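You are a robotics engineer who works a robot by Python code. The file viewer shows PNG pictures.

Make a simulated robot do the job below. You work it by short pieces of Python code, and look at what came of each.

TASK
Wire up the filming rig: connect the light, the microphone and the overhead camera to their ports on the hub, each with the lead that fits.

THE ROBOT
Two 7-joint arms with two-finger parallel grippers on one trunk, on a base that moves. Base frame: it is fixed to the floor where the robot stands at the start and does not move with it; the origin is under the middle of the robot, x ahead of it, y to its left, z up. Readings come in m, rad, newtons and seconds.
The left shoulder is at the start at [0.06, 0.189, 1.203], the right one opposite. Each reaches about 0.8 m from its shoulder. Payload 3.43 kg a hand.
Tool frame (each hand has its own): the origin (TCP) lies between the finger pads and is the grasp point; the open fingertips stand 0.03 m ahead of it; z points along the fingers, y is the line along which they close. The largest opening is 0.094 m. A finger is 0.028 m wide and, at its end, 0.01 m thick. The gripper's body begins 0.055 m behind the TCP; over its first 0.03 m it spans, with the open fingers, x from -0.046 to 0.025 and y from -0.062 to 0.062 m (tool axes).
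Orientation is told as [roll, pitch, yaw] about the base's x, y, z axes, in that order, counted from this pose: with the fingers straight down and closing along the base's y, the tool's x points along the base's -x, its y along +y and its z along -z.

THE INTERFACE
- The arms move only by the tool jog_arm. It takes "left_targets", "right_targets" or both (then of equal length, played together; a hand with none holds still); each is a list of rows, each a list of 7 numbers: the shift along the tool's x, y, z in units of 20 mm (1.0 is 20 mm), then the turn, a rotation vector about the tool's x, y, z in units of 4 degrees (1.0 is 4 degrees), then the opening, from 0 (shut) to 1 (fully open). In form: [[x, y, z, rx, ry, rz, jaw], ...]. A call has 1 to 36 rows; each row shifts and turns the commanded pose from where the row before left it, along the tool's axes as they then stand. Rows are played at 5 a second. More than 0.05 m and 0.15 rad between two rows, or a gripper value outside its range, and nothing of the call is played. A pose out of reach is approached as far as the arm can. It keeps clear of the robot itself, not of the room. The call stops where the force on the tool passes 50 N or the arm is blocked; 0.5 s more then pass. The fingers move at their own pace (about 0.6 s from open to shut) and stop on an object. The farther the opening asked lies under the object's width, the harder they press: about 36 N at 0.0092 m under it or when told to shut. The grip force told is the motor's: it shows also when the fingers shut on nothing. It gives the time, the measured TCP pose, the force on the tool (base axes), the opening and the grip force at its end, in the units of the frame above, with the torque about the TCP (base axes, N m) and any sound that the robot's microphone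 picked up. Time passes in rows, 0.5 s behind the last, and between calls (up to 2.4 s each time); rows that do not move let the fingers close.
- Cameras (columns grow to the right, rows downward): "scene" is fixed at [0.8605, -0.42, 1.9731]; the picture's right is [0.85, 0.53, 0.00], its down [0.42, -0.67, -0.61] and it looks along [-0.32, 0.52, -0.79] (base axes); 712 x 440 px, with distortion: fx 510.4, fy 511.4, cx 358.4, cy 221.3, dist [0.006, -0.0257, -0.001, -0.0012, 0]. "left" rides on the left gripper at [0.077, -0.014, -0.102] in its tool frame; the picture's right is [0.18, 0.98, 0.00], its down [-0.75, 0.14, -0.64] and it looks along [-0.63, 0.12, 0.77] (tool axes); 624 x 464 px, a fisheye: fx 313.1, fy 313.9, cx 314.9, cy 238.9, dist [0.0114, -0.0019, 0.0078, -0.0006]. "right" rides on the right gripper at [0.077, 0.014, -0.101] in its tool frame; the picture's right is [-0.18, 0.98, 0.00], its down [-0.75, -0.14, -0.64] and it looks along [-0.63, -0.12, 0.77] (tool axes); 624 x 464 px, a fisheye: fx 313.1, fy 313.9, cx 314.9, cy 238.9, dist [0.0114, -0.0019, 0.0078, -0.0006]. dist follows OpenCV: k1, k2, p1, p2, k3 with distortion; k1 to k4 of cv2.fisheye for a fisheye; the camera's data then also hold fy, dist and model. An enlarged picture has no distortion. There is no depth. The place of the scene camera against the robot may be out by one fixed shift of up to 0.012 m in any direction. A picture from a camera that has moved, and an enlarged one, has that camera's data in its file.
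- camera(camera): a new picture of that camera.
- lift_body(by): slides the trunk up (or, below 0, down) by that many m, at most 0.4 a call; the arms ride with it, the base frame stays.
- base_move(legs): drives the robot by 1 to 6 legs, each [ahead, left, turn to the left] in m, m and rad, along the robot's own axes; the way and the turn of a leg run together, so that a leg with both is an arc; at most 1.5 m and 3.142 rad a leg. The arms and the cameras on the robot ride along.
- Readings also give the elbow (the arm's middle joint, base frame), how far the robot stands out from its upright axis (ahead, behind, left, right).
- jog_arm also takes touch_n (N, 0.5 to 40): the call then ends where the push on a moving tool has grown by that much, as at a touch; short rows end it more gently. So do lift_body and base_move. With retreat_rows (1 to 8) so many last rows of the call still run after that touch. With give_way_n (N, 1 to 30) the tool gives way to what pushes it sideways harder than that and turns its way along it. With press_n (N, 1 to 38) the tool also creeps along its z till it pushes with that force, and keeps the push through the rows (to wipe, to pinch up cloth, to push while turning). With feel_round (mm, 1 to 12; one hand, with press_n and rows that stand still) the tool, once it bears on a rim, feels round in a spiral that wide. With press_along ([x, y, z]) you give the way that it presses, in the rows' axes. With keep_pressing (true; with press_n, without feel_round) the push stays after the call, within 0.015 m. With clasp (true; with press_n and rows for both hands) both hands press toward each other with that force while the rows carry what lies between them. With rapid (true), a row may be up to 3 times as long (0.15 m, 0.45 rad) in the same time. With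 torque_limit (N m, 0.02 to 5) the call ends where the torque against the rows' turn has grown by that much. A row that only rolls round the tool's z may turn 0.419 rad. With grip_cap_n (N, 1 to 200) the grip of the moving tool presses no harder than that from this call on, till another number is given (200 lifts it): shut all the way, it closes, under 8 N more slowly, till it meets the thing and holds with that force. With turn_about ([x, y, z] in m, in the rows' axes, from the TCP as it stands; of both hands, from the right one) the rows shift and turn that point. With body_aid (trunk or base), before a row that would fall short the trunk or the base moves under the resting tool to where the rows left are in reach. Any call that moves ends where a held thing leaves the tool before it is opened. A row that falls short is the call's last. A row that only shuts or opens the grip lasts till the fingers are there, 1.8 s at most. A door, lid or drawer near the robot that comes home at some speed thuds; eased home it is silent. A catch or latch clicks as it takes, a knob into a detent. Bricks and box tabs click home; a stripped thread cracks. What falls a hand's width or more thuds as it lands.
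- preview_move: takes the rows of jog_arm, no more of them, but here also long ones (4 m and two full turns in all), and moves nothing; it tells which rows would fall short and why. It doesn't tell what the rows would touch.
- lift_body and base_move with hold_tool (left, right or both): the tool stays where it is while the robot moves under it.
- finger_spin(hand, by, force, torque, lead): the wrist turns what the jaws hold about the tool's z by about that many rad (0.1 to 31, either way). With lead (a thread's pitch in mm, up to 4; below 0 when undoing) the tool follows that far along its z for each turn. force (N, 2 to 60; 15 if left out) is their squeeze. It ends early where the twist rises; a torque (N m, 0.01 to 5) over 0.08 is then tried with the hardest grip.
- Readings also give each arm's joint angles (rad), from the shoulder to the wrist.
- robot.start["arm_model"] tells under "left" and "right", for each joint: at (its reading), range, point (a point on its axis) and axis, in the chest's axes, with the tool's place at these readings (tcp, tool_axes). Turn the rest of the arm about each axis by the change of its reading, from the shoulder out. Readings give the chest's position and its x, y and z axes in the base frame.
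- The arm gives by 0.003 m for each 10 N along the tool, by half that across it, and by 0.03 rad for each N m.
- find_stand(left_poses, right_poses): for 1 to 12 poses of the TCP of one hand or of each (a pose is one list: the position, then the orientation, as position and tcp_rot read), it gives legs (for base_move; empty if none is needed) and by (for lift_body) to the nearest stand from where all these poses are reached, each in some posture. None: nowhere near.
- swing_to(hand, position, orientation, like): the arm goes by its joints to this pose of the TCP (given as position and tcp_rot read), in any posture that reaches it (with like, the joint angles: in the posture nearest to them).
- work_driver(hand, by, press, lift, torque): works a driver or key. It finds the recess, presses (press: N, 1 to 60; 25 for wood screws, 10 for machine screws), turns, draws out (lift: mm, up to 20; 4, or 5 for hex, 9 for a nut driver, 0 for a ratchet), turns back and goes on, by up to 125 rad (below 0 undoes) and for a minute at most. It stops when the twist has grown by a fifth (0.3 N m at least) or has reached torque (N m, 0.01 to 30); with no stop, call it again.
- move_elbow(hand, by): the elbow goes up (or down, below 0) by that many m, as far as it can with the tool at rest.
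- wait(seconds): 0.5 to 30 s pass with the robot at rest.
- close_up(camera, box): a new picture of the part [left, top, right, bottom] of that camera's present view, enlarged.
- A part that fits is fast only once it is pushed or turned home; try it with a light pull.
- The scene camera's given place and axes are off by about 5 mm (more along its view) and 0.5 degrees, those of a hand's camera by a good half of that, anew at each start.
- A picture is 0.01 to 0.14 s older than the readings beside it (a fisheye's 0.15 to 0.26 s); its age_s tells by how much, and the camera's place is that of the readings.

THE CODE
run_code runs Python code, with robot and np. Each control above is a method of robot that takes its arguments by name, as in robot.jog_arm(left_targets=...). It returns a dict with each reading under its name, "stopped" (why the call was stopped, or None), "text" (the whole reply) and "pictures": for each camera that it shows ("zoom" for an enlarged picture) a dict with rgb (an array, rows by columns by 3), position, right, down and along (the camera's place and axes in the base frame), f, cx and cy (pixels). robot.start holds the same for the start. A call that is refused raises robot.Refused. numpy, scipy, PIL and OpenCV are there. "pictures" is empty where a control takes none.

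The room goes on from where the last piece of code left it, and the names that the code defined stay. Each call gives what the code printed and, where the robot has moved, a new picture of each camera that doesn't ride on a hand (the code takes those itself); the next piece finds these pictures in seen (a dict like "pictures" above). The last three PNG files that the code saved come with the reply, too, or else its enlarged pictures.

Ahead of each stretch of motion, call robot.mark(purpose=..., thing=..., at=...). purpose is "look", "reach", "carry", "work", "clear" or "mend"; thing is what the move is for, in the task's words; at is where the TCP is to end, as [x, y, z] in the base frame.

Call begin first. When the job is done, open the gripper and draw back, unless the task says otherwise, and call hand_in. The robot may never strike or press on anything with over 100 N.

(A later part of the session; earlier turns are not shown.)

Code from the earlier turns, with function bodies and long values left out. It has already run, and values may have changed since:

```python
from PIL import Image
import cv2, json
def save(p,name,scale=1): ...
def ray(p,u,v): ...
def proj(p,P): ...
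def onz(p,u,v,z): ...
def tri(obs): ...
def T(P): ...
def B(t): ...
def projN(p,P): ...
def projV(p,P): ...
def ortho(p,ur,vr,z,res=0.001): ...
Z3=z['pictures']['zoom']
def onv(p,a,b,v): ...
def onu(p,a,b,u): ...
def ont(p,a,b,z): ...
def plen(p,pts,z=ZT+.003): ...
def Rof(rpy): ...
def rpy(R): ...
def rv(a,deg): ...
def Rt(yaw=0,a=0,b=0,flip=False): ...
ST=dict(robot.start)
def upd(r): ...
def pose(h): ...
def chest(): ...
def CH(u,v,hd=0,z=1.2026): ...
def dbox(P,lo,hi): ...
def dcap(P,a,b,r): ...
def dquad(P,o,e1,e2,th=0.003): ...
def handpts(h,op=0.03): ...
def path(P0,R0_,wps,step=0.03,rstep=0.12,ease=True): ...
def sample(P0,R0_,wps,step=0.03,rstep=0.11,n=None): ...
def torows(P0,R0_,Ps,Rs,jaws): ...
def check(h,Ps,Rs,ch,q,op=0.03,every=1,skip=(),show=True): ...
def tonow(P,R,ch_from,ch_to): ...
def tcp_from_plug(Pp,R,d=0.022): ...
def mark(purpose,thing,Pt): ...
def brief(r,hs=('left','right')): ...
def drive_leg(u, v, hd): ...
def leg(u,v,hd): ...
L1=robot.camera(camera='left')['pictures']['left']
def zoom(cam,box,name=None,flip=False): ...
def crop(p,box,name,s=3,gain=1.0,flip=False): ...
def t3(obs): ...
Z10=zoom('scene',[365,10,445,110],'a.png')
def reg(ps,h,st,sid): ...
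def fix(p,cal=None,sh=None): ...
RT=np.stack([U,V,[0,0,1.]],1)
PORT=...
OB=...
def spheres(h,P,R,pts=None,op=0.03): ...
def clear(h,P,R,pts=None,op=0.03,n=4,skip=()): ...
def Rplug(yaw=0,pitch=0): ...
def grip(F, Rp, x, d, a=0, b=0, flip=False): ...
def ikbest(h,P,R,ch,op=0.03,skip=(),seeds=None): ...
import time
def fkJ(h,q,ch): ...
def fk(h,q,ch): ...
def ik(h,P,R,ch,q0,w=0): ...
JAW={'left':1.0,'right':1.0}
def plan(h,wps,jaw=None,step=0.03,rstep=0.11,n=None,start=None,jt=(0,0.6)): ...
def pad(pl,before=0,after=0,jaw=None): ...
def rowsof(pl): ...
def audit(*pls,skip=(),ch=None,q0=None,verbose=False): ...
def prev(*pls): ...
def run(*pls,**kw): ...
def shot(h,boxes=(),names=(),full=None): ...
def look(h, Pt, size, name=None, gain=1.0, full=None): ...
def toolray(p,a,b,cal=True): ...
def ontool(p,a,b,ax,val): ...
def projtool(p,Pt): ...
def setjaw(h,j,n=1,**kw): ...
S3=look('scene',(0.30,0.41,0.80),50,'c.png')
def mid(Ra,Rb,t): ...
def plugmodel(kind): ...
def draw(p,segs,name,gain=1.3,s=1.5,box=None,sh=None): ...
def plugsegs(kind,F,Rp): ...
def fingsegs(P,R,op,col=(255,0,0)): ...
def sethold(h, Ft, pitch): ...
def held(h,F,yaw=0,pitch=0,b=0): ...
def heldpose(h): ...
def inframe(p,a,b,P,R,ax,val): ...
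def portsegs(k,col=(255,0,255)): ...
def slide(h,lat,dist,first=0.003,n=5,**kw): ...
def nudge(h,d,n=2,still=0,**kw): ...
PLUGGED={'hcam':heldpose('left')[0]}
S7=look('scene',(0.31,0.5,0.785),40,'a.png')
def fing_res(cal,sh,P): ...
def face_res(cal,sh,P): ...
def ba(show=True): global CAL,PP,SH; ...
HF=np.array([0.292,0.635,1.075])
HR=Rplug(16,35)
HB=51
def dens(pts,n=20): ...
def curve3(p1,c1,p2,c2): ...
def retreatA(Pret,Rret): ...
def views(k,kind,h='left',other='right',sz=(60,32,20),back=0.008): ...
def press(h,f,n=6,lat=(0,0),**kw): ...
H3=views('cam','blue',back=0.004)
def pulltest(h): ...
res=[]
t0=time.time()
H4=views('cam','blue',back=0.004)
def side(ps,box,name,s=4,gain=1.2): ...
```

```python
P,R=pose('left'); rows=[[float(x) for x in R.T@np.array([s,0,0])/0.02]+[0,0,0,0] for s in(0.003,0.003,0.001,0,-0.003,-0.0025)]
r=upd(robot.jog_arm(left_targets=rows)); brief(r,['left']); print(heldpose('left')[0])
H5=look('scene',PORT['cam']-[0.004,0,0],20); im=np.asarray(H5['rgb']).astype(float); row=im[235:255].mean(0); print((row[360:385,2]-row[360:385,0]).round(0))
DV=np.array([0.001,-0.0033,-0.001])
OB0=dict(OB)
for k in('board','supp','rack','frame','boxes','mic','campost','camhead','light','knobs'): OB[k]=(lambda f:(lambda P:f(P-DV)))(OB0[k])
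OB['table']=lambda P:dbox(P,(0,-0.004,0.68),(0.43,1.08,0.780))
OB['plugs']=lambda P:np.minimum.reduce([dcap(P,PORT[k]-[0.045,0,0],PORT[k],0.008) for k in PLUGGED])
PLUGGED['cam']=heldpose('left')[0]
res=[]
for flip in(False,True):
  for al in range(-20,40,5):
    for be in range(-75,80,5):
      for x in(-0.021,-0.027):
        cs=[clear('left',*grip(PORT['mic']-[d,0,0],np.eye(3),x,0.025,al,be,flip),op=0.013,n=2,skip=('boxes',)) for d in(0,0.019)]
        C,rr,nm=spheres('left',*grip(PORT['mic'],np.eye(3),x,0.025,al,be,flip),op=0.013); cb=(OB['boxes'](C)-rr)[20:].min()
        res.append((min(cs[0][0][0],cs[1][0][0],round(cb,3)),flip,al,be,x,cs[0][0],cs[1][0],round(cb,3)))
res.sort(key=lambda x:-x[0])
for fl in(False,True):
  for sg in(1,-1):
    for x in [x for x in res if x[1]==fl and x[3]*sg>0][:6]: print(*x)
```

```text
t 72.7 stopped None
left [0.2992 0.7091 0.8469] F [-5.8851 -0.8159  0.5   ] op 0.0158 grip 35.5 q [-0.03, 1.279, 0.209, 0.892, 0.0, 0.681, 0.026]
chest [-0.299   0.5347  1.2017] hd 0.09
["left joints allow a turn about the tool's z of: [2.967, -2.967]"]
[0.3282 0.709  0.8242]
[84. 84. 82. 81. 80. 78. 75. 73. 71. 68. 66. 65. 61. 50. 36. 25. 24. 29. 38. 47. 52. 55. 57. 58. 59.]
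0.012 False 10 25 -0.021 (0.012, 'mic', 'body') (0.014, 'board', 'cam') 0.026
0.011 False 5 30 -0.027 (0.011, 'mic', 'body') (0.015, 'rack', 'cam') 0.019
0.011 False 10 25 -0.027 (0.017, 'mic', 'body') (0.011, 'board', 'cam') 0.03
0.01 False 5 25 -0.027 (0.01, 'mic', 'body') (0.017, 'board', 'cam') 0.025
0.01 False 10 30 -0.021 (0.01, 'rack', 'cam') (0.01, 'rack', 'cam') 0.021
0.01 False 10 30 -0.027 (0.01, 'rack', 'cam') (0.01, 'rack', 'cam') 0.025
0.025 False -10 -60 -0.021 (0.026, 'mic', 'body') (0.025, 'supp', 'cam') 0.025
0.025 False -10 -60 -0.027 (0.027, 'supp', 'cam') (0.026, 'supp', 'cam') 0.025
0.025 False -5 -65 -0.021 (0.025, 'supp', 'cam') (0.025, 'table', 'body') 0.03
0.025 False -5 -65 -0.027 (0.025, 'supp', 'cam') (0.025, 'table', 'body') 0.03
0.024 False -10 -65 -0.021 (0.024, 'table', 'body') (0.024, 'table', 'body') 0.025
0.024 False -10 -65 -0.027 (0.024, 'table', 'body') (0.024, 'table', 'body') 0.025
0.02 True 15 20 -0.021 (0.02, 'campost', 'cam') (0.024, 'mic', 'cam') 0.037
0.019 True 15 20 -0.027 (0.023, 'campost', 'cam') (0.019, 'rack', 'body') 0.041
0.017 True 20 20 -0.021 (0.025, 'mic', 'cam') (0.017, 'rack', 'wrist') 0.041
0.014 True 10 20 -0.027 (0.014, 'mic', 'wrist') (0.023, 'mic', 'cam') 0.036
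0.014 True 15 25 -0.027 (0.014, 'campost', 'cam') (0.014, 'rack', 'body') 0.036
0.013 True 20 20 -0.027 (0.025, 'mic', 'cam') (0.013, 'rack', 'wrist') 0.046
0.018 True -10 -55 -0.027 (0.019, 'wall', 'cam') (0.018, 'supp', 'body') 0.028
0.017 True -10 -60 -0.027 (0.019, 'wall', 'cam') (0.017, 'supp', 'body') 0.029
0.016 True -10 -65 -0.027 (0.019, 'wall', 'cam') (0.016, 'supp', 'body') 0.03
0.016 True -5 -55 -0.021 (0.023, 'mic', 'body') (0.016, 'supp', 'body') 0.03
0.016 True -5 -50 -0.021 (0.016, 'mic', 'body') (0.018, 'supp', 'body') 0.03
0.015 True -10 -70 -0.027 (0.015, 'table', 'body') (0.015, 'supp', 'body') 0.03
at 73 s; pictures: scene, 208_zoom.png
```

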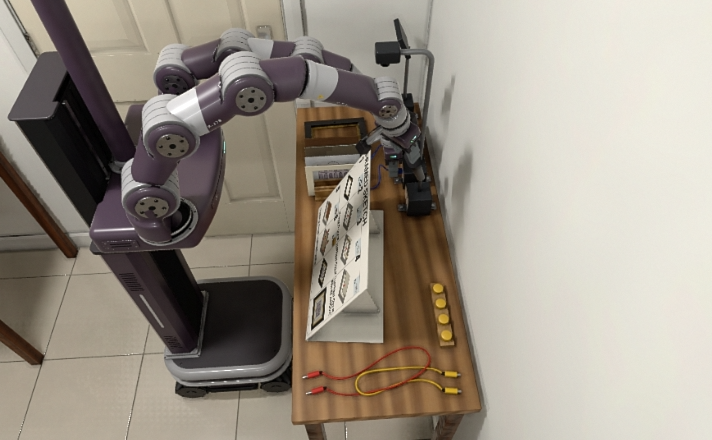

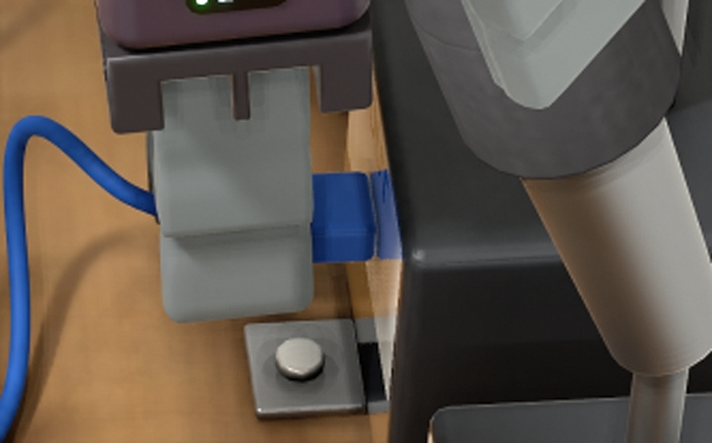

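```python
res=[]
for al in(-10,-5,0):
  for be in(-60,-55,-50,-45):
    gs=[grip(PORT['mic']-[d,0,0],np.eye(3),-0.023,0.025,al,be) for d in(0,0.02)]
    for cu in(-0.11,-0.14,-0.17):
      for cv in(0.36,0.42,0.5):
        for cz in(1.2,1.28):
          ch=CH(cu,cv,0,cz); x=ikbest('right',*gs[0],ch,0.013,('boxes',),seeds=[[-0.4,1.3,0.1,1.3,1.3,0.8,-1.0]])
          if not x or not 0<x[0][1][5]<0.9: continue
          q,e,er=ik('right',*gs[1],ch,x[0][1]); c=clear('right',*gs[1],fk('right',q,ch)[2],0.013,2,('boxes',))
          res.append((min(x[0][0][0][0],c[0][0]),al,be,cu,cv,cz,x[0][1],x[0][0][:2],c[:2]))
res.sort(key=lambda x:-x[0])
for x in res[:14]: print(*x)
print('yellow')
for nm,F,yw in(('y1',(0.3907,0.0815,0.7862),-7),('y2',(0.3847,0.042,0.7862),-7)):
  for cu,cv in((-0.11,0.36),(-0.14,0.36),(-0.14,0.42),(-0.17,0.36)):
    print(nm,cu,cv,ikbest('right',*grip(F,Rplug(yw),0.003,0.0245,0),CH(cu,cv),0.03,('table',),seeds=[[0.2,1.3,0.1,1.1,0,0.6,0]]))
print('handover / hub')
a=grip(HF,HR,0.004,0.025,0,HB-90); b=grip(HF,HR,-0.027,0.0225,6,HB)
for cu,cv in((-0.3,0.535),(-0.25,0.535),(-0.21,0.55),(-0.17,0.5),(-0.14,0.5),(-0.14,0.42)):
    ch=CH(cu,cv); f=lambda x:('%s j6 %.2f j2 %.2f'%(x[0][0][0],x[0][1][5],x[0][1][1])) if x else '-'
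    print(cu,cv,'A',f(ikbest('right',*a,ch,seeds=[[-.2,.4,.5,1.5,1.4,0.8,-1.4]])),'B',f(ikbest('left',*b,ch,seeds=[[0,0,1.1,1.7,2,0.8,-2]])),'hmic',f(ikbest('left',*grip(PORT['hmic'],np.eye(3),-0.027,0.023,6),ch,0.013,('boxes',),seeds=[[0,1,.3,1.4,0,0.4,0]])))
```

```text
-0.0 -5 -55 -0.11 0.36 1.2 [-0.56  1.4   0.15  1.22  1.74  0.84 -1.05] [(-0.0, 'supp', 'cam'), (0.024, 'mic', 'body')] [(-0.0, 'supp', 'cam'), (0.031, 'table', 'fing')]
-0.0 -5 -55 -0.11 0.36 1.28 [-0.56  1.72  0.08  0.93  1.7   0.84 -0.99] [(-0.0, 'supp', 'cam'), (0.024, 'mic', 'body')] [(-0.0, 'supp', 'cam'), (0.029, 'board', 'fore')]
-0.0 -5 -55 -0.14 0.36 1.2 [-0.53  1.49  0.07  1.1   1.62  0.85 -0.91] [(-0.0, 'supp', 'cam'), (0.024, 'mic', 'body')] [(-0.0, 'supp', 'cam'), (0.022, 'board', 'fore')]
-0.0 -5 -55 -0.14 0.36 1.28 [-0.53  1.84 -0.02  0.76  1.54  0.85 -0.8 ] [(-0.0, 'supp', 'cam'), (0.022, 'board', 'fore')] [(-0.0, 'supp', 'cam'), (0.015, 'board', 'fore')]
-0.0 -5 -55 -0.17 0.36 1.2 [-0.5   1.59 -0.01  0.95  1.48  0.87 -0.75] [(-0.0, 'supp', 'cam'), (0.016, 'board', 'fore')] [(-0.0, 'supp', 'cam'), (0.008, 'board', 'fore')]
-0.0 0 -60 -0.11 0.36 1.28 [-0.57  1.7   0.14  0.95  1.92  0.89 -1.2 ] [(-0.0, 'supp', 'cam'), (0.024, 'board', 'fore')] [(0.009, 'supp', 'cam'), (0.013, 'board', 'fore')]
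-0.0 0 -60 -0.14 0.36 1.2 [-0.53  1.46  0.15  1.14  1.85  0.89 -1.14] [(-0.0, 'supp', 'cam'), (0.018, 'board', 'fore')] [(0.007, 'board', 'fore'), (0.009, 'supp', 'cam')]
-0.0 0 -60 -0.14 0.36 1.28 [-0.53  1.8   0.05  0.82  1.79  0.87 -1.04] [(-0.0, 'supp', 'cam'), (0.009, 'board', 'fore')] [(0.001, 'board', 'fore'), (0.009, 'supp', 'cam')]
-0.005 0 -60 -0.17 0.36 1.2 [-0.5   1.55  0.07  1.02  1.73  0.88 -0.99] [(-0.0, 'supp', 'cam'), (0.005, 'board', 'fore')] [(-0.005, 'board', 'fore'), (0.009, 'supp', 'cam')]
-0.006 -10 -50 -0.11 0.36 1.2 [-0.57  1.44  0.07  1.16  1.49  0.82 -0.8 ] [(0.006, 'supp', 'cam'), (0.012, 'mic', 'body')] [(-0.006, 'supp', 'cam'), (0.024, 'mic', 'body')]
-0.006 -10 -50 -0.11 0.36 1.28 [-0.57  1.76 -0.01  0.86  1.44  0.83 -0.72] [(0.006, 'supp', 'cam'), (0.012, 'mic', 'body')] [(-0.006, 'supp', 'cam'), (0.024, 'mic', 'body')]
-0.006 -10 -50 -0.11 0.42 1.2 [-0.45  1.36  0.14  1.3   1.49  0.86 -0.96] [(0.006, 'supp', 'cam'), (0.012, 'mic', 'body')] [(-0.006, 'supp', 'cam'), (0.024, 'mic', 'body')]
-0.006 -10 -50 -0.11 0.42 1.28 [-0.45  1.65  0.09  1.03  1.47  0.86 -0.93] [(0.006, 'supp', 'cam'), (0.012, 'mic', 'body')] [(-0.006, 'supp', 'cam'), (0.024, 'mic', 'body')]
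-0.006 -10 -50 -0.14 0.36 1.2 [-0.53  1.54 -0.01  1.02  1.36  0.85 -0.65] [(0.006, 'supp', 'cam'), (0.012, 'mic', 'body')] [(-0.006, 'supp', 'cam'), (0.024, 'mic', 'body')]
yellow
y1 -0.11 0.36 [([(0.008, 'wall', 'body'), (0.04, 'knobs', 'fing'), (0.154, 'board', 'upper')], array([ 0.2 ,  1.21,  0.21,  1.29, -0.  ,  0.43, -0.08]))]
y1 -0.14 0.36 [([(0.008, 'wall', 'body'), (0.04, 'knobs', 'fing'), (0.137, 'board', 'elbow')], array([ 0.19,  1.31,  0.14,  1.15, -0.  ,  0.54, -0.07]))]
y1 -0.14 0.42 [([(0.008, 'wall', 'body'), (0.04, 'knobs', 'fing'), (0.12, 'board', 'elbow')], array([ 0.31,  1.36,  0.11,  1.07, -0.  ,  0.6 , -0.18]))]
y1 -0.17 0.36 [([(0.008, 'wall', 'body'), (0.04, 'knobs', 'fing'), (0.111, 'board', 'elbow')], array([ 0.18,  1.42,  0.07,  0.99, -0.  ,  0.67, -0.05]))]
y2 -0.11 0.36 [([(0.014, 'wall', 'body'), (0.075, 'knobs', 'body'), (0.158, 'board', 'upper')], array([ 0.29,  1.23,  0.2 ,  1.27, -0.  ,  0.44, -0.16]))]
y2 -0.14 0.36 [([(0.014, 'wall', 'body'), (0.075, 'knobs', 'body'), (0.143, 'board', 'upper')], array([ 0.27,  1.32,  0.14,  1.14, -0.  ,  0.55, -0.15]))]
y2 -0.14 0.42 [([(0.014, 'wall', 'body'), (0.075, 'knobs', 'body'), (0.119, 'board', 'upper')], array([ 0.38,  1.39,  0.09,  1.03, -0.  ,  0.64, -0.26]))]
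y2 -0.17 0.36 [([(0.014, 'wall', 'body'), (0.075, 'knobs', 'body'), (0.12, 'board', 'elbow')], array([ 0.25,  1.43,  0.06,  0.97, -0.  ,  0.68, -0.13]))]
handover / hub
-0.3 0.535 A (0.052, 'mic', 'fing') j6 0.75 j2 0.73 B (0.039, 'board', 'fing') j6 0.83 j2 0.27 hmic (0.025, 'plugs', 'fing') j6 0.71 j2 1.39
-0.25 0.535 A (0.052, 'mic', 'fing') j6 0.70 j2 0.54 B (0.039, 'board', 'fing') j6 0.88 j2 0.11 hmic (0.025, 'plugs', 'fing') j6 0.49 j2 1.19
-0.21 0.55 A (0.052, 'mic', 'fing') j6 0.69 j2 0.38 B (0.039, 'board', 'fing') j6 0.90 j2 -0.03 hmic (0.025, 'plugs', 'fing') j6 0.34 j2 1.05
-0.17 0.5 A (0.052, 'mic', 'fing') j6 0.60 j2 0.30 B - hmic (0.025, 'plugs', 'fing') j6 0.28 j2 1.00
-0.14 0.5 A (0.052, 'mic', 'fing') j6 0.58 j2 0.20 B - hmic (0.025, 'plugs', 'fing') j6 0.19 j2 0.92
-0.14 0.42 A (0.052, 'mic', 'fing') j6 0.46 j2 0.33 B - hmic (0.022, 'camhead', 'elbow') j6 0.33 j2 1.02
at 73 s; pictures: none, as the robot has not moved
```

```python
S9=look('scene',(0.22,0.52,0.85),50,'a.png',1.2); S10=look('scene',(0.2,0.26,0.87),70,'b.png',1.2); S11=look('scene',(0.42,0.03,0.76),90,'c.png',1.2)
F7=fix(S7); c=ont(F7,101,212,0.784); print(c,onv(F7,15,0,c[1]),onv(F7,58,105,c[1]))
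F3=fix(Z3); c=ont(F3,192,330,0.784); print(c,onv(F3,136,220,c[1]))
```

```text
[0.2453 0.5073 0.784 ] [0.2213 0.5073 0.8751] [0.233  0.5073 0.8311]
[0.2211 0.2568 0.784 ] [0.1904 0.2568 0.9025]
at 73 s; pictures: a.png, b.png, c.png
```

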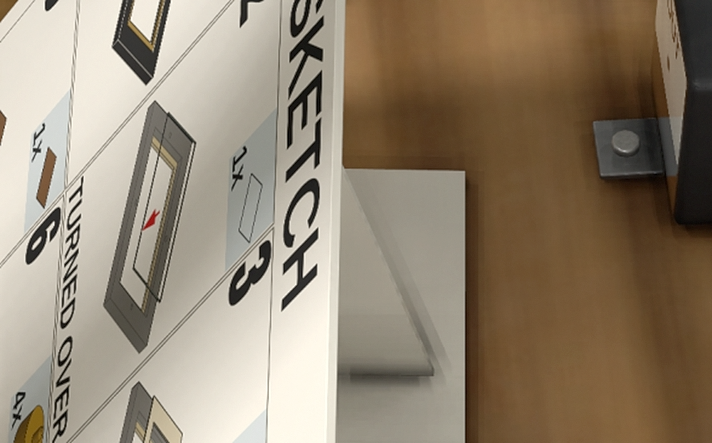

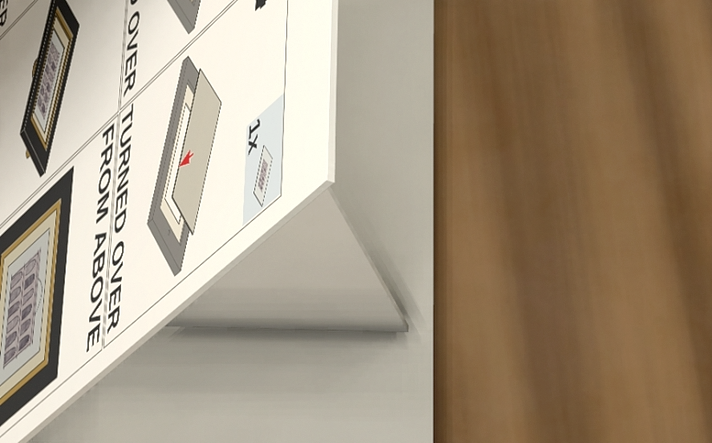

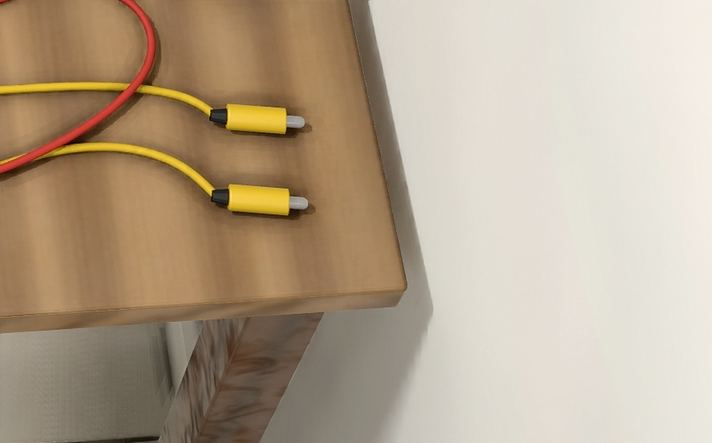

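```python
F10=fix(Z10); print([onv(F10,a_,b_,v) for v in(1.09,1.11) for a_,b_ in((470,5),(452,150))])
F11=fix(S11); print('table corner',ont(F11,408,288,0.780),'leg',onv(F11,320,312,0.02),onv(F11,203,320,0.02))
q=fix(L1); print('corner L1',[onv(q,a_/1.5,b_/1.5,1.09) for a_,b_ in((660,215),(640,290))])
OB['supp']=lambda P:np.minimum.reduce([dcap(P,(0.221,0.259,0.784),(0.165,0.264,1.0),0.003),dcap(P,(0.2453,0.509,0.784),(0.188,0.514,1.0),0.003)]+[dcap(P,(0.2453-k,0.509,0.784),(0.188-k*0.5,0.514,1.0-k*0.9),0.003) for k in(0.02,0.04,0.06)])
res=[]
for al in(-12,-8,-4,0):
  for be in(-62,-58,-54,-50):
    gs=[grip(PORT['mic']-[d,0,0],np.eye(3),-0.022,0.025,al,be) for d in(0,0.02)]
    for cu in(-0.11,-0.14):
      for cv in(0.36,0.42):
        for cz in(1.2,):
          ch=CH(cu,cv,0,cz); x=ikbest('right',*gs[0],ch,0.013,('boxes',),seeds=[[-0.4,1.3,0.1,1.3,1.3,0.8,-1.0]])
          if not x or not 0<x[0][1][5]<0.925: continue
          q,e,er=ik('right',*gs[1],ch,x[0][1]); c=clear('right',*gs[1],fk('right',q,ch)[2],0.013,2,('boxes',))
          res.append((min(x[0][0][0][0],c[0][0]),al,be,cu,cv,cz,x[0][1],x[0][0][:2],c[:2]))
res.sort(key=lambda x:-x[0])
for x in res[:12]: print(*x)
```

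```text
[array([0.4432, 1.09  , 1.1191]), array([0.4423, 1.09  , 1.0058]), array([0.4475, 1.11  , 1.1072]), array([0.4466, 1.11  , 0.9924])]
table corner [ 0.4347 -0.0009  0.78  ] leg [0.4135 0.02   0.6787] [0.354  0.02   0.6783]
corner L1 [array([0.4079, 1.09  , 0.767 ]), array([0.475 , 1.09  , 0.8418])]
0.012 -12 -54 -0.11 0.36 1.2 [-0.54  1.5   0.05  1.1   1.49  0.91 -0.81] [(0.015, 'mic', 'body'), (0.027, 'supp', 'cam')] [(0.012, 'supp', 'cam'), (0.026, 'mic', 'body')]
0.009 -12 -50 -0.11 0.36 1.2 [-0.56  1.48  0.04  1.12  1.42  0.85 -0.73] [(0.009, 'mic', 'body'), (0.026, 'supp', 'cam')] [(0.009, 'supp', 'cam'), (0.021, 'mic', 'body')]
0.009 -12 -50 -0.11 0.42 1.2 [-0.45  1.39  0.11  1.26  1.43  0.89 -0.9 ] [(0.009, 'mic', 'body'), (0.026, 'supp', 'cam')] [(0.009, 'supp', 'cam'), (0.021, 'mic', 'body')]
0.009 -12 -50 -0.14 0.36 1.2 [-0.53  1.58 -0.04  0.97  1.3   0.9  -0.58] [(0.009, 'mic', 'body'), (0.026, 'supp', 'cam')] [(0.009, 'supp', 'cam'), (0.021, 'mic', 'body')]
0.009 -12 -50 -0.14 0.42 1.2 [-0.42  1.47  0.04  1.13  1.32  0.92 -0.76] [(0.009, 'mic', 'body'), (0.026, 'supp', 'cam')] [(0.009, 'supp', 'cam'), (0.021, 'mic', 'body')]
0.008 -8 -58 -0.11 0.36 1.2 [-0.54  1.47  0.11  1.15  1.67  0.92 -1.  ] [(0.019, 'supp', 'cam'), (0.025, 'mic', 'body')] [(0.008, 'supp', 'cam'), (0.03, 'table', 'fing')]
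0.003 -8 -54 -0.11 0.36 1.2 [-0.56  1.44  0.1   1.17  1.62  0.86 -0.94] [(0.017, 'supp', 'cam'), (0.019, 'mic', 'body')] [(0.003, 'supp', 'cam'), (0.031, 'mic', 'body')]
0.003 -8 -54 -0.11 0.42 1.2 [-0.44  1.36  0.17  1.3   1.6   0.9  -1.08] [(0.017, 'supp', 'cam'), (0.019, 'mic', 'body')] [(0.003, 'supp', 'cam'), (0.031, 'mic', 'body')]
0.003 -8 -54 -0.14 0.36 1.2 [-0.52  1.53  0.03  1.04  1.49  0.87 -0.79] [(0.017, 'supp', 'cam'), (0.019, 'mic', 'body')] [(0.003, 'supp', 'cam'), (0.028, 'board', 'fore')]
0.003 -8 -54 -0.14 0.42 1.2 [-0.41  1.44  0.1   1.19  1.49  0.92 -0.95] [(0.017, 'supp', 'cam'), (0.019, 'mic', 'body')] [(0.003, 'supp', 'cam'), (0.031, 'mic', 'body')]
0.002 -4 -58 -0.11 0.36 1.2 [-0.55  1.42  0.16  1.21  1.8   0.89 -1.12] [(0.009, 'supp', 'cam'), (0.029, 'mic', 'body')] [(0.002, 'supp', 'cam'), (0.029, 'board', 'fore')]
0.002 -4 -58 -0.14 0.36 1.2 [-0.52  1.5   0.09  1.09  1.69  0.89 -0.98] [(0.009, 'supp', 'cam'), (0.028, 'board', 'fore')] [(0.002, 'supp', 'cam'), (0.018, 'board', 'fore')]
at 73 s; pictures: none, as the robot has not moved
```

```python
F3=fix(S3); Pg=np.array([0.2932,0.4141,0.8114])
print('body',onv(F3,186,60,0.4141-0.02)-Pg,onv(F3,535,40,0.4141-0.02)-Pg,'rail',onv(F3,203,150,0.4141-0.025)-Pg,onv(F3,525,130,0.4141-0.025)-Pg)
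print('cam',[onv(F3,a_,b_,0.4141-0.092)-Pg for a_,b_ in((313,160),(400,177),(297,245),(384,265))])
def boxpts(lo,hi,n=(4,7,3)):
    g=np.stack(np.meshgrid(*[np.linspace(a,b,k) for a,b,k in zip(lo,hi,n)],indexing='ij'),-1).reshape(-1,3); return g
def handpts2(h,op):
    S=[];nm=[]
    def add(P,r,k): 
        for p in P: S.append((*p,r)); nm.append(k)
    w=max(0.052,op/2+0.016)
    for y in(-1,1): add(boxpts((-0.01,y*(op/2+0.006),-0.05),(0.01,y*(op/2+0.006),0.025),(2,1,5)),0.005,'fing')
    add(boxpts((-0.022,-w+0.003,-0.095),(0.022,w-0.003,-0.056),(4,9,4)),0.003,'body')
    add(boxpts((-0.043,-0.018,-0.092),(-0.03,0.018,-0.058),(2,4,4)),0.003,'motor')
    add([(0,0,-0.105)],0.038,'wrist'); add([(0,0,-0.135)],0.045,'wrist')
    s=-1 if h=='left' else 1; ax=np.array([[-s*0.18,0.98,0],[-0.75,-s*0.14,-0.64],[-0.63,-s*0.12,0.77]])
    add(np.array([0.077,s*0.014,-0.1015])+boxpts((-0.011,-0.011,-0.022),(0.011,0.011,-0.002),(3,3,3))@ax,0.003,'cam')
    add([(x,s*x*0.18,-0.116) for x in(0.045,0.055,0.065,0.075)],0.009,'cam')
    return np.array(S),nm
_HP={}
def spheres(h,P,R,pts=None,op=0.03):
    key=(h,round(op,3))
    if key not in _HP: _HP[key]=handpts2(h,op)
    S,nm=_HP[key]; C=P+S[:,:3]@R.T; r=S[:,3]; nm=list(nm)
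    if pts is not None:
        for a,b,r0,r1,k,n in((5,4,0.038,0.043,'fore',8),(4,3,0.044,0.062,'elbow',4),(3,2,0.058,0.062,'upper',6),(2,1,0.06,0.06,'sh',6)):
            t=np.linspace(0,1,n); C=np.r_[C,pts[a]+t[:,None]*(pts[b]-pts[a])]; r=np.r_[r,r0+t*(r1-r0)]; nm+=[k]*n
    return C,r,nm
OB['wall']=lambda P:0.444-P[:,0]
res=[]
for al in(-16,-12,-8):
  for be in(-56,-52,-48,-44,-40):
   for gx in(-0.017,-0.022):
    gs=[grip(PORT['mic']-[d,0,0],np.eye(3),gx,0.025,al,be) for d in(0,0.019)]
    for cu,cv in((-0.11,0.375),(-0.14,0.375),(-0.11,0.43)):
          ch=CH(cu,cv); x=ikbest('right',*gs[0],ch,0.013,('boxes',),seeds=[[-0.4,1.3,0.1,1.3,1.3,0.8,-1.0]])
          if not x or not 0<x[0][1][5]<0.915: continue
          q,e,er=ik('right',*gs[1],ch,x[0][1]); c=clear('right',*gs[1],fk('right',q,ch)[2],0.013,2,('boxes',))
          C,rr,nm=spheres('right',*gs[0],op=0.013); cb=(OB['boxes'](C)-rr)
          res.append((min(x[0][0][0][0],c[0][0]),al,be,gx,cu,cv,x[0][1],x[0][0][:2],c[:2],cb[:20].min().round(3),cb[20:].min().round(3)))
res.sort(key=lambda x:-x[0])
for x in res[:12]: print(*x)
```

```text
body [-0.0519 -0.02    0.0995] [ 0.0488 -0.02    0.1001] rail [-0.0459 -0.025   0.0604] [ 0.0489 -0.025   0.0616]
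cam [array([-0.0263, -0.092 ,  0.1521]), array([-0.0021, -0.092 ,  0.1416]), array([-0.0283, -0.092 ,  0.1106]), array([-0.0033, -0.092 ,  0.0979])]
0.014 -12 -52 -0.022 -0.11 0.375 [-0.52  1.47  0.07  1.14  1.46  0.89 -0.82] [(0.014, 'mic', 'body'), (0.03, 'table', 'fing')] [(0.017, 'supp', 'cam'), (0.025, 'mic', 'body')] -0.001 0.022
0.013 -8 -56 -0.017 -0.11 0.375 [-0.51  1.45  0.11  1.17  1.62  0.9  -0.99] [(0.021, 'mic', 'body'), (0.028, 'supp', 'cam')] [(0.013, 'supp', 'cam'), (0.03, 'table', 'fing')] -0.003 0.026
0.012 -12 -52 -0.017 -0.11 0.375 [-0.52  1.48  0.05  1.12  1.44  0.89 -0.8 ] [(0.012, 'mic', 'body'), (0.03, 'table', 'fing')] [(0.021, 'supp', 'cam'), (0.022, 'mic', 'body')] -0.006 0.022
0.011 -8 -52 -0.017 -0.11 0.375 [-0.53  1.43  0.1   1.19  1.57  0.84 -0.92] [(0.015, 'mic', 'body'), (0.027, 'supp', 'cam')] [(0.011, 'supp', 'cam'), (0.026, 'mic', 'body')] -0.003 0.026
0.011 -8 -52 -0.017 -0.14 0.375 [-0.5   1.52  0.03  1.06  1.45  0.86 -0.77] [(0.015, 'mic', 'body'), (0.027, 'supp', 'cam')] [(0.011, 'supp', 'cam'), (0.026, 'mic', 'body')] -0.003 0.026
0.011 -8 -52 -0.017 -0.11 0.43 [-0.42  1.36  0.16  1.3   1.56  0.88 -1.05] [(0.015, 'mic', 'body'), (0.027, 'supp', 'cam')] [(0.011, 'supp', 'cam'), (0.026, 'mic', 'body')] -0.003 0.026
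0.009 -8 -56 -0.022 -0.11 0.375 [-0.52  1.44  0.13  1.19  1.64  0.9  -1.01] [(0.023, 'mic', 'body'), (0.024, 'supp', 'cam')] [(0.009, 'supp', 'cam'), (0.03, 'table', 'fing')] 0.002 0.026
0.009 -8 -56 -0.022 -0.14 0.375 [-0.49  1.53  0.05  1.06  1.53  0.91 -0.87] [(0.023, 'mic', 'body'), (0.024, 'supp', 'cam')] [(0.009, 'supp', 'cam'), (0.03, 'table', 'fing')] 0.002 0.026
0.009 -8 -48 -0.017 -0.11 0.375 [-0.55  1.4   0.09  1.21  1.51  0.78 -0.84] [(0.01, 'mic', 'body'), (0.025, 'supp', 'cam')] [(0.009, 'supp', 'cam'), (0.022, 'mic', 'body')] -0.003 0.026
0.009 -8 -48 -0.017 -0.14 0.375 [-0.52  1.5   0.01  1.08  1.37  0.81 -0.69] [(0.01, 'mic', 'body'), (0.025, 'supp', 'cam')] [(0.009, 'supp', 'cam'), (0.022, 'mic', 'body')] -0.003 0.026
0.009 -8 -48 -0.017 -0.11 0.43 [-0.44  1.33  0.15  1.32  1.51  0.81 -0.98] [(0.01, 'mic', 'body'), (0.025, 'supp', 'cam')] [(0.009, 'supp', 'cam'), (0.022, 'mic', 'body')] -0.003 0.026
0.008 -12 -48 -0.022 -0.11 0.375 [-0.54  1.45  0.05  1.16  1.39  0.84 -0.73] [(0.008, 'mic', 'body'), (0.03, 'table', 'fing')] [(0.016, 'supp', 'cam'), (0.021, 'mic', 'body')] -0.001 0.022
at 73 s; pictures: none, as the robot has not moved
```

```python
def handmin(h,g_,op=0.013):
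    C,rr,nm=spheres(h,*g_,op=op); out=[]
    for k,f in OB.items():
        d=f(C)-rr
        if k=='boxes': d[:20]+=0.015
        i=d.argmin(); out.append((round(float(d[i]),3),k,nm[i]))
    return min(out)
res=[]
for h in('left','right'):
 for flip in(False,True):
  for al in range(-16,36,4):
    for be in list(range(-72,-30,4))+list(range(0,64,4)):
      for x in(-0.021,-0.027):
        cs=[handmin(h,grip(PORT['mic']-[d,0,0],np.eye(3),x,0.025,al,be,flip)) for d in(0,0.018)]
        res.append((min(cs[0][0],cs[1][0]),h,flip,al,be,x,cs[0],cs[1]))
res.sort(key=lambda x:-x[0])
for h in('left','right'):
 for fl in(False,True):
  for sg in(1,-1):
    for x in [x for x in res if x[1]==h and x[2]==fl and x[4]*sg>=0][:3]: print(*x)
print()
for x in [x for x in res if x[1]=='left' and not x[2] and x[4]>=0][:4]:
  gs=[grip(PORT['mic']-[d,0,0],np.eye(3),x[5],0.025,x[3],x[4]) for d in(0,0.018)]
  for cu,cv in((-0.3,0.535),(-0.25,0.6),(-0.3,0.65),(-0.21,0.7)):
    print(x[3:6],cu,cv,[ikbest('left',*g_,CH(cu,cv),0.013,('boxes',),seeds=[[0,1.1,0.3,1.2,0.6,0.6,-0.5]]) for g_ in gs][1])
```

```text
0.017 left False 12 28 -0.027 (0.017, 'rack', 'cam') (0.017, 'rack', 'cam')
0.016 left False 12 28 -0.021 (0.016, 'mic', 'body') (0.017, 'rack', 'cam')
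0.013 left False 8 28 -0.027 (0.013, 'mic', 'body') (0.018, 'rack', 'cam')
0.024 left False -4 -68 -0.027 (0.024, 'boxes', 'fing') (0.024, 'supp', 'body')
0.023 left False -4 -64 -0.027 (0.023, 'supp', 'cam') (0.023, 'supp', 'cam')
0.022 left False -8 -68 -0.027 (0.022, 'boxes', 'fing') (0.026, 'table', 'body')
0.018 left True 12 20 -0.027 (0.018, 'mic', 'body') (0.019, 'rack', 'motor')
0.018 left True 16 16 -0.027 (0.018, 'mic', 'cam') (0.019, 'board', 'wrist')
0.017 left True 16 16 -0.021 (0.017, 'mic', 'wrist') (0.019, 'mic', 'cam')
0.02 left True -4 -48 -0.027 (0.02, 'mic', 'body') (0.021, 'supp', 'motor')
0.02 left True 0 -48 -0.021 (0.02, 'mic', 'body') (0.02, 'supp', 'motor')
0.019 left True -8 -64 -0.027 (0.019, 'wall', 'cam') (0.019, 'supp', 'motor')
0.011 right False 16 12 -0.027 (0.011, 'mic', 'motor') (0.012, 'board', 'wrist')
0.009 right False 20 12 -0.021 (0.013, 'mic', 'motor') (0.009, 'board', 'wrist')
0.008 right False 12 16 -0.027 (0.008, 'rack', 'cam') (0.008, 'rack', 'cam')
0.021 right False -4 -72 -0.027 (0.021, 'supp', 'cam') (0.021, 'supp', 'cam')
0.02 right False -8 -72 -0.027 (0.02, 'table', 'body') (0.02, 'table', 'body')
0.02 right False -8 -68 -0.027 (0.022, 'boxes', 'fing') (0.02, 'supp', 'cam')
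0.019 right True 12 32 -0.021 (0.019, 'boxes', 'body') (0.02, 'rack', 'motor')
0.018 right True 8 32 -0.027 (0.018, 'mic', 'body') (0.022, 'rack', 'motor')
0.016 right True 12 28 -0.021 (0.016, 'mic', 'body') (0.019, 'mic', 'cam')
0.02 right True -4 -48 -0.027 (0.02, 'mic', 'body') (0.021, 'supp', 'motor')
0.02 right True 0 -48 -0.021 (0.02, 'mic', 'body') (0.02, 'supp', 'motor')
0.019 right True -8 -64 -0.027 (0.019, 'wall', 'cam') (0.019, 'supp', 'motor')

(12, 28, -0.027) -0.3 0.535 [([(0.017, 'rack', 'cam'), (0.018, 'board', 'cam'), (0.033, 'table', 'fing')], array([-0.04,  1.17,  0.36,  1.05,  1.04,  0.55, -0.81]))]
(12, 28, -0.027) -0.25 0.6 [([(0.017, 'rack', 'cam'), (0.018, 'board', 'cam'), (0.033, 'table', 'fing')], array([-0.2 ,  1.  ,  0.58,  1.14,  1.34,  0.44, -1.  ]))]
(12, 28, -0.027) -0.3 0.65 [([(0.017, 'rack', 'cam'), (0.018, 'board', 'cam'), (0.033, 'table', 'fing')], array([-0.28,  1.25,  0.29,  0.97,  1.01,  0.47, -0.55]))]
(12, 28, -0.027) -0.21 0.7 [([(0.017, 'rack', 'cam'), (0.018, 'board', 'cam'), (0.029, 'camhead', 'elbow')], array([-0.44,  0.94,  0.68,  1.09,  1.52,  0.33, -0.95]))]
(12, 28, -0.021) -0.3 0.535 [([(0.017, 'rack', 'cam'), (0.019, 'board', 'cam'), (0.031, 'mic', 'body')], array([-0.04,  1.2 ,  0.34,  1.02,  1.01,  0.56, -0.77]))]
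(12, 28, -0.021) -0.25 0.6 [([(0.017, 'rack', 'cam'), (0.019, 'board', 'cam'), (0.031, 'camhead', 'elbow')], array([-0.19,  1.02,  0.54,  1.13,  1.3 ,  0.44, -0.96]))]
(12, 28, -0.021) -0.3 0.65 [([(0.017, 'rack', 'cam'), (0.019, 'board', 'cam'), (0.031, 'mic', 'body')], array([-0.27,  1.28,  0.26,  0.95,  0.97,  0.49, -0.51]))]
(12, 28, -0.021) -0.21 0.7 [([(0.017, 'rack', 'cam'), (0.019, 'board', 'cam'), (0.025, 'camhead', 'elbow')], array([-0.44,  0.97,  0.64,  1.09,  1.49,  0.34, -0.92]))]
(8, 28, -0.027) -0.3 0.535 [([(0.018, 'rack', 'cam'), (0.022, 'board', 'cam'), (0.029, 'mic', 'body')], array([-0.04,  1.24,  0.28,  1.01,  0.88,  0.64, -0.66]))]
(8, 28, -0.027) -0.25 0.6 [([(0.018, 'rack', 'cam'), (0.022, 'board', 'cam'), (0.025, 'camhead', 'elbow')], array([-0.19,  1.07,  0.45,  1.15,  1.15,  0.49, -0.82]))]
(8, 28, -0.027) -0.3 0.65 [([(0.018, 'rack', 'cam'), (0.022, 'board', 'cam'), (0.029, 'mic', 'body')], array([-0.26,  1.33,  0.2 ,  0.93,  0.86,  0.58, -0.41]))]
(8, 28, -0.027) -0.21 0.7 [([(0.017, 'camhead', 'elbow'), (0.018, 'rack', 'cam'), (0.022, 'board', 'cam')], array([-0.43,  1.02,  0.52,  1.14,  1.32,  0.39, -0.77]))]
(16, 28, -0.021) -0.3 0.535 [([(0.013, 'board', 'cam'), (0.016, 'rack', 'cam'), (0.032, 'table', 'fing')], array([-0.05,  1.13,  0.44,  1.04,  1.19,  0.49, -0.95]))]
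(16, 28, -0.021) -0.25 0.6 [([(0.013, 'board', 'cam'), (0.016, 'rack', 'cam'), (0.032, 'table', 'fing')], array([-0.2 ,  0.94,  0.7 ,  1.08,  1.51,  0.4 , -1.15]))]
(16, 28, -0.021) -0.3 0.65 [([(0.013, 'board', 'cam'), (0.016, 'rack', 'cam'), (0.032, 'table', 'fing')], array([-0.28,  1.21,  0.36,  0.97,  1.16,  0.4 , -0.69]))]
(16, 28, -0.021) -0.21 0.7 [([(0.013, 'board', 'cam'), (0.016, 'rack', 'cam'), (0.032, 'table', 'fing')], array([-0.46,  0.87,  0.84,  0.98,  1.68,  0.29, -1.09]))]
at 73 s; pictures: none, as the robot has not moved
```

```python
S12=look('scene',(0.27,0.70,0.82),70,'a.png',1.3); E9=look('right',(0.26,0.72,0.82),130,'b.png',1.5); S13=look('scene',(0.07,0.085,0.786),45,'c.png',1.1)
```

```text
at 73 s; pictures: a.png, b.png, c.png
```

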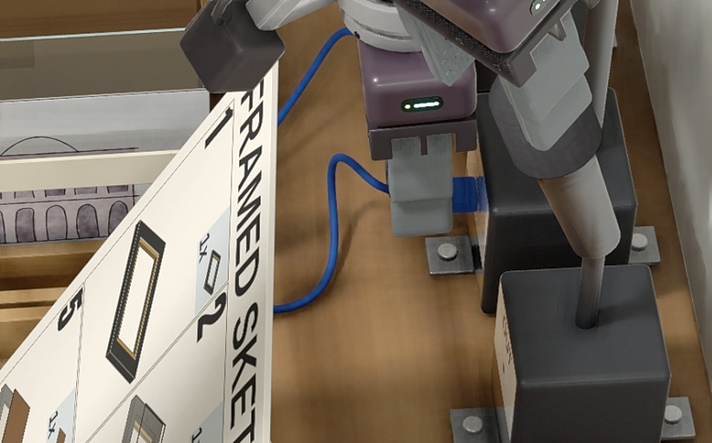

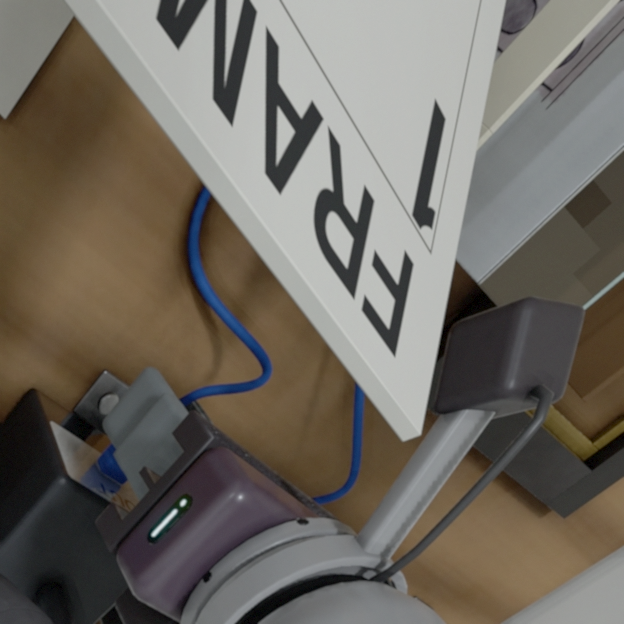

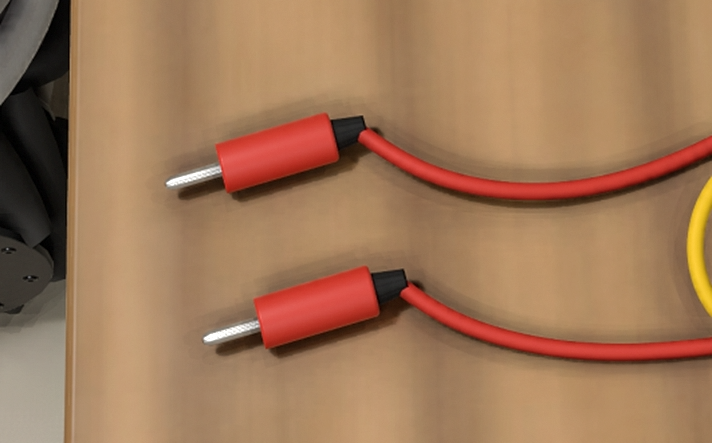

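```python
F13=fix(S13); p1=ont(F13,221,168,0.7862); p2=ont(F13,335,138,0.7862); yaw=np.degrees(np.arctan2(*(p1-p2)[1::-1])); print(p1,p2,yaw,ont(F13,166,184,0.7862))
Fr=p1.copy(); g=grip(Fr,Rplug(yaw),0.0035,0.0245); pre=(g[0]+[0,0,0.04],g[1])
pr=plan('right',[((0.2,0.36,1.13),Rt(-25,8)),((0.08,0.2,1.10),Rt(-95)),((0.033,0.102,0.98),Rt(-155)),pre],jaw=0.33,step=0.04,rstep=0.135)
n=len(pr['Ps']); Pl,Rl=pose('left')
HF=np.array([0.292,0.635,1.075]); HR=Rplug(16,35); HB=46
b=grip(HF,HR,-0.027,0.0225,6,HB); WAIT=(np.array([0.215,0.735,1.05]),b[1]); wait_l=(WAIT[0]-[0.075,0.035,0],b[1])
pl=plan('left',[(Pl+[-0.004,0.002,0.035],mid(Rl,b[1],0.08)),(np.array([0.262,0.715,0.955]),mid(Rl,b[1],0.55)),(np.array([0.2,0.71,1.025]),mid(Rl,b[1],0.9)),wait_l],n=18); pl['J'][:]=0.36; JAW['left']=0.36; pl=pad(pl,before=2,after=n-20); pl['J'][8:]=0.45; JAW['left']=0
def audit(*pls,skip=(),ch=None,q0=None,verbose=False):
    ch=ch or chest(); SP={}
    for pl in pls:
        h=pl['h']; q=np.array(ST[h+'_joint angles'] if q0 is None else q0[h]); w={}; em=0; dq=0; SP[h]=[]; j6=[]
        for i,(P,R,j) in enumerate(zip(pl['Ps'],pl['Rs'],pl['J'])):
            qn,e,er=ik(h,P,R,ch,q); dq=max(dq,np.abs(qn-q).max()); q=qn; em=max(em,e+er*0.1); pts=fk(h,q,ch)[2]; j6.append(q[5])
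            SP[h].append(spheres(h,P,R,pts,max(j*0.094,0.012)))
            c=clear(h,P,R,pts,max(j*0.094,0.012),5,skip)
            if verbose: print(i,P.round(3),q.round(2),'%.3f'%e,c[:2])
            for d,k,nm in c:
                if d<w.get(k,(9,))[0]: w[k]=(d,k,nm,i)
        pl['q']=q
        print(h,'rows',len(pl['Ps']),'ikerr %.4f dq %.2f j6 %.2f..%.2f'%(em,dq,min(j6),max(j6)),'end q',q.round(2),sorted(w.values())[:5])
    if len(pls)==2:
        m=(9,)
        for i,(a,b) in enumerate(zip(SP['left'],SP['right'])):
            D=np.linalg.norm(a[0][:,None]-b[0][None],axis=-1)-a[1][:,None]-b[1][None]; D[:20,:20]=9; k=np.unravel_index(D.argmin(),D.shape)
            if D[k]<m[0]: m=(round(D[k],3),a[2][k[0]],b[2][k[1]],i)
        print('arm-arm',m)
audit(pl,pr,skip=('table','plugs')); prev(pl,pr)
```

```text
[0.037  0.0994 0.7862] [0.0647 0.1051 0.7862] -168.40757495779823 [0.0238 0.0963 0.7862]
left rows 31 ikerr 0.0001 dq 0.22 j6 0.39..0.88 end q [ 0.35 -0.28  1.44  1.54  1.8   0.88 -1.9 ] [(0.014, 'boxes', 'fing', 0), (0.021, 'camhead', 'fore', 4), (0.022, 'rack', 'cam', 0), (0.032, 'campost', 'motor', 0), (0.047, 'mic', 'body', 2)]
right rows 31 ikerr 0.0000 dq 0.15 j6 0.30..0.88 end q [0.74 0.65 0.86 1.34 0.   0.3  2.2 ] [(0.052, 'board', 'fing', 7), (0.088, 'supp', 'fing', 14), (0.111, 'mic', 'fing', 0), (0.119, 'wall', 'fing', 0), (0.147, 'camhead', 'body', 0)]
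arm-arm (np.float64(0.145), 'fore', 'fing', 0)
preview: every row is in reach
at 73 s; pictures: scene
```

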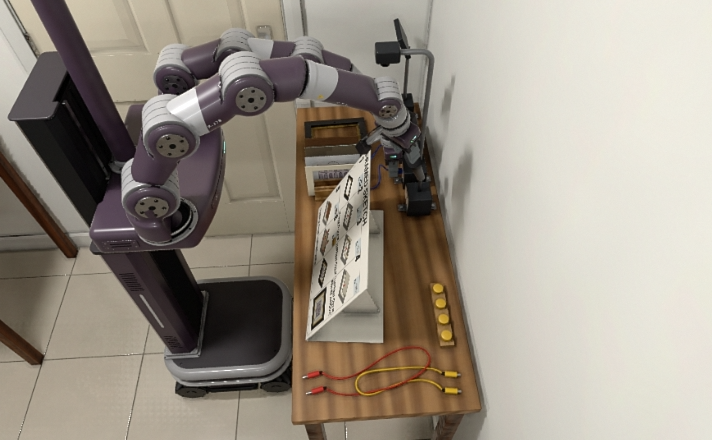

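```python
pl['P0']=Pl+np.array([0.0025,0,0])
mark('reach','red microphone lead, first plug',g[0])
r=run(pl,pr)
J1=look('right',Fr+[0.012,0.002,0],110,'a.png',1.3)
S14=look('scene',(0.29,0.75,0.82),60,'b.png',1.3)
```

```text
t 80.0 stopped None
left [0.1364 0.6986 1.0483] F [-0.1494  0.4772  0.1   ] op 0.0429 grip 0.1 q [0.346, -0.223, 1.386, 1.599, 1.864, 0.888, -1.979]
right [0.0353 0.0953 0.85  ] F [-0.2466 -0.685  -0.7   ] op 0.0312 grip 0.1 q [0.74, 0.641, 0.904, 1.279, 0.016, 0.318, 2.187]
chest [-0.3008  0.5332  1.205 ] hd 0.11
["left joints allow a turn about the tool's z of: [1.047, -5.236]", "right joints allow a turn about the tool's z of: [0.698, -5.061]"]
 err [-0.0036 -0.0014 -0.0017] [ 0.42 -0.42  0.25]
 err [ 0.0017 -0.0034 -0.0007] [ 0.3  -0.05 -0.03]
at 80 s; pictures: scene, a.png, b.png
```

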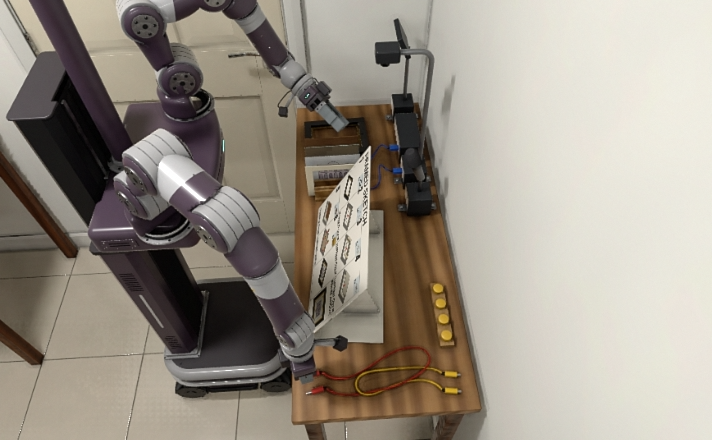

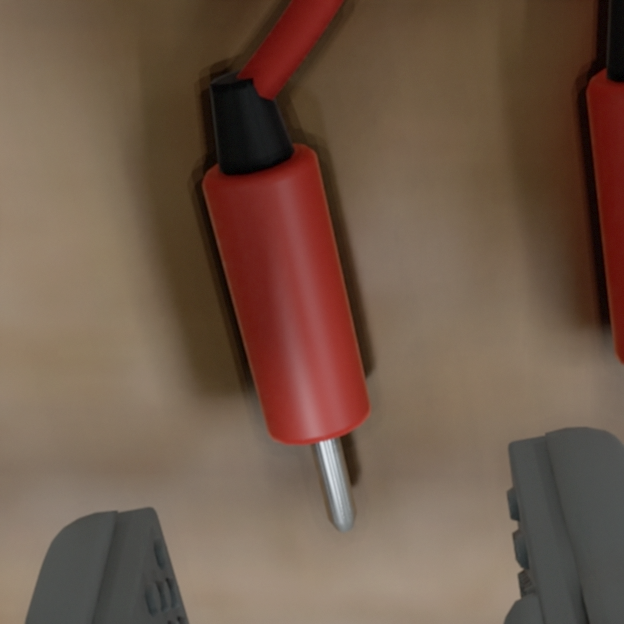

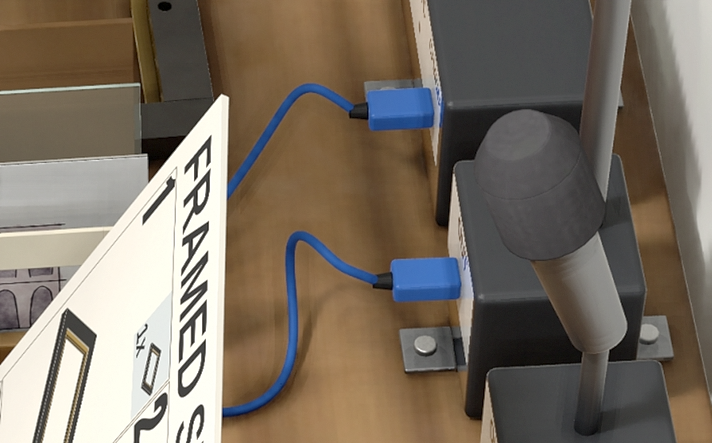

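```python
q=fix(J1); zc=0.7862
tip=ont(q,344,531,zc); fr=ont(q,320,420,zc); re=ont(q,260,168,zc); yaw=np.degrees(np.arctan2(*(tip-re)[1::-1])); print(tip,fr,re,yaw,'dia',np.linalg.norm(ont(q,203,182,zc)-ont(q,317,155,zc)),np.linalg.norm(tip-fr),np.linalg.norm(fr-re))
Fr=fr; g=grip(Fr,Rplug(yaw),0.0035,0.0252); P0,R0_=pose('right')
pr=plan('right',[g],start=(P0-0.5*np.array([0.0017,-0.0034,-0.0007]),R0_),n=5)
r=run(pr,touch_n=6)
J2=look('right',Fr+[0.012,0.002,0],110,'a.png',1.3); print('front in tool',pose('right')[1].T@(Fr-pose('right')[0]))
```

```text
[0.026  0.0981 0.7862] [0.0397 0.101  0.7862] [0.0663 0.1072 0.7862] -167.28126486346568 dia 0.011940374401854722 0.013988166289811562 0.027354115767484755
t 82.0 stopped None
right [0.0356 0.0994 0.8116] F [ 0.5583  0.091  -0.8   ] op 0.0312 grip 0.1 q [0.726, 0.764, 0.906, 1.201, -0.01, 0.269, 2.208]
chest [-0.3005  0.5331  1.205 ] hd 0.11
["right joints allow a turn about the tool's z of: [0.698, -5.236]"]
 err [-0.0007 -0.0007  0.0002] [-0.16  0.2  -0.13]
front in tool [ 0.0045 -0.0006  0.0254]
at 82 s; pictures: scene, a.png
```

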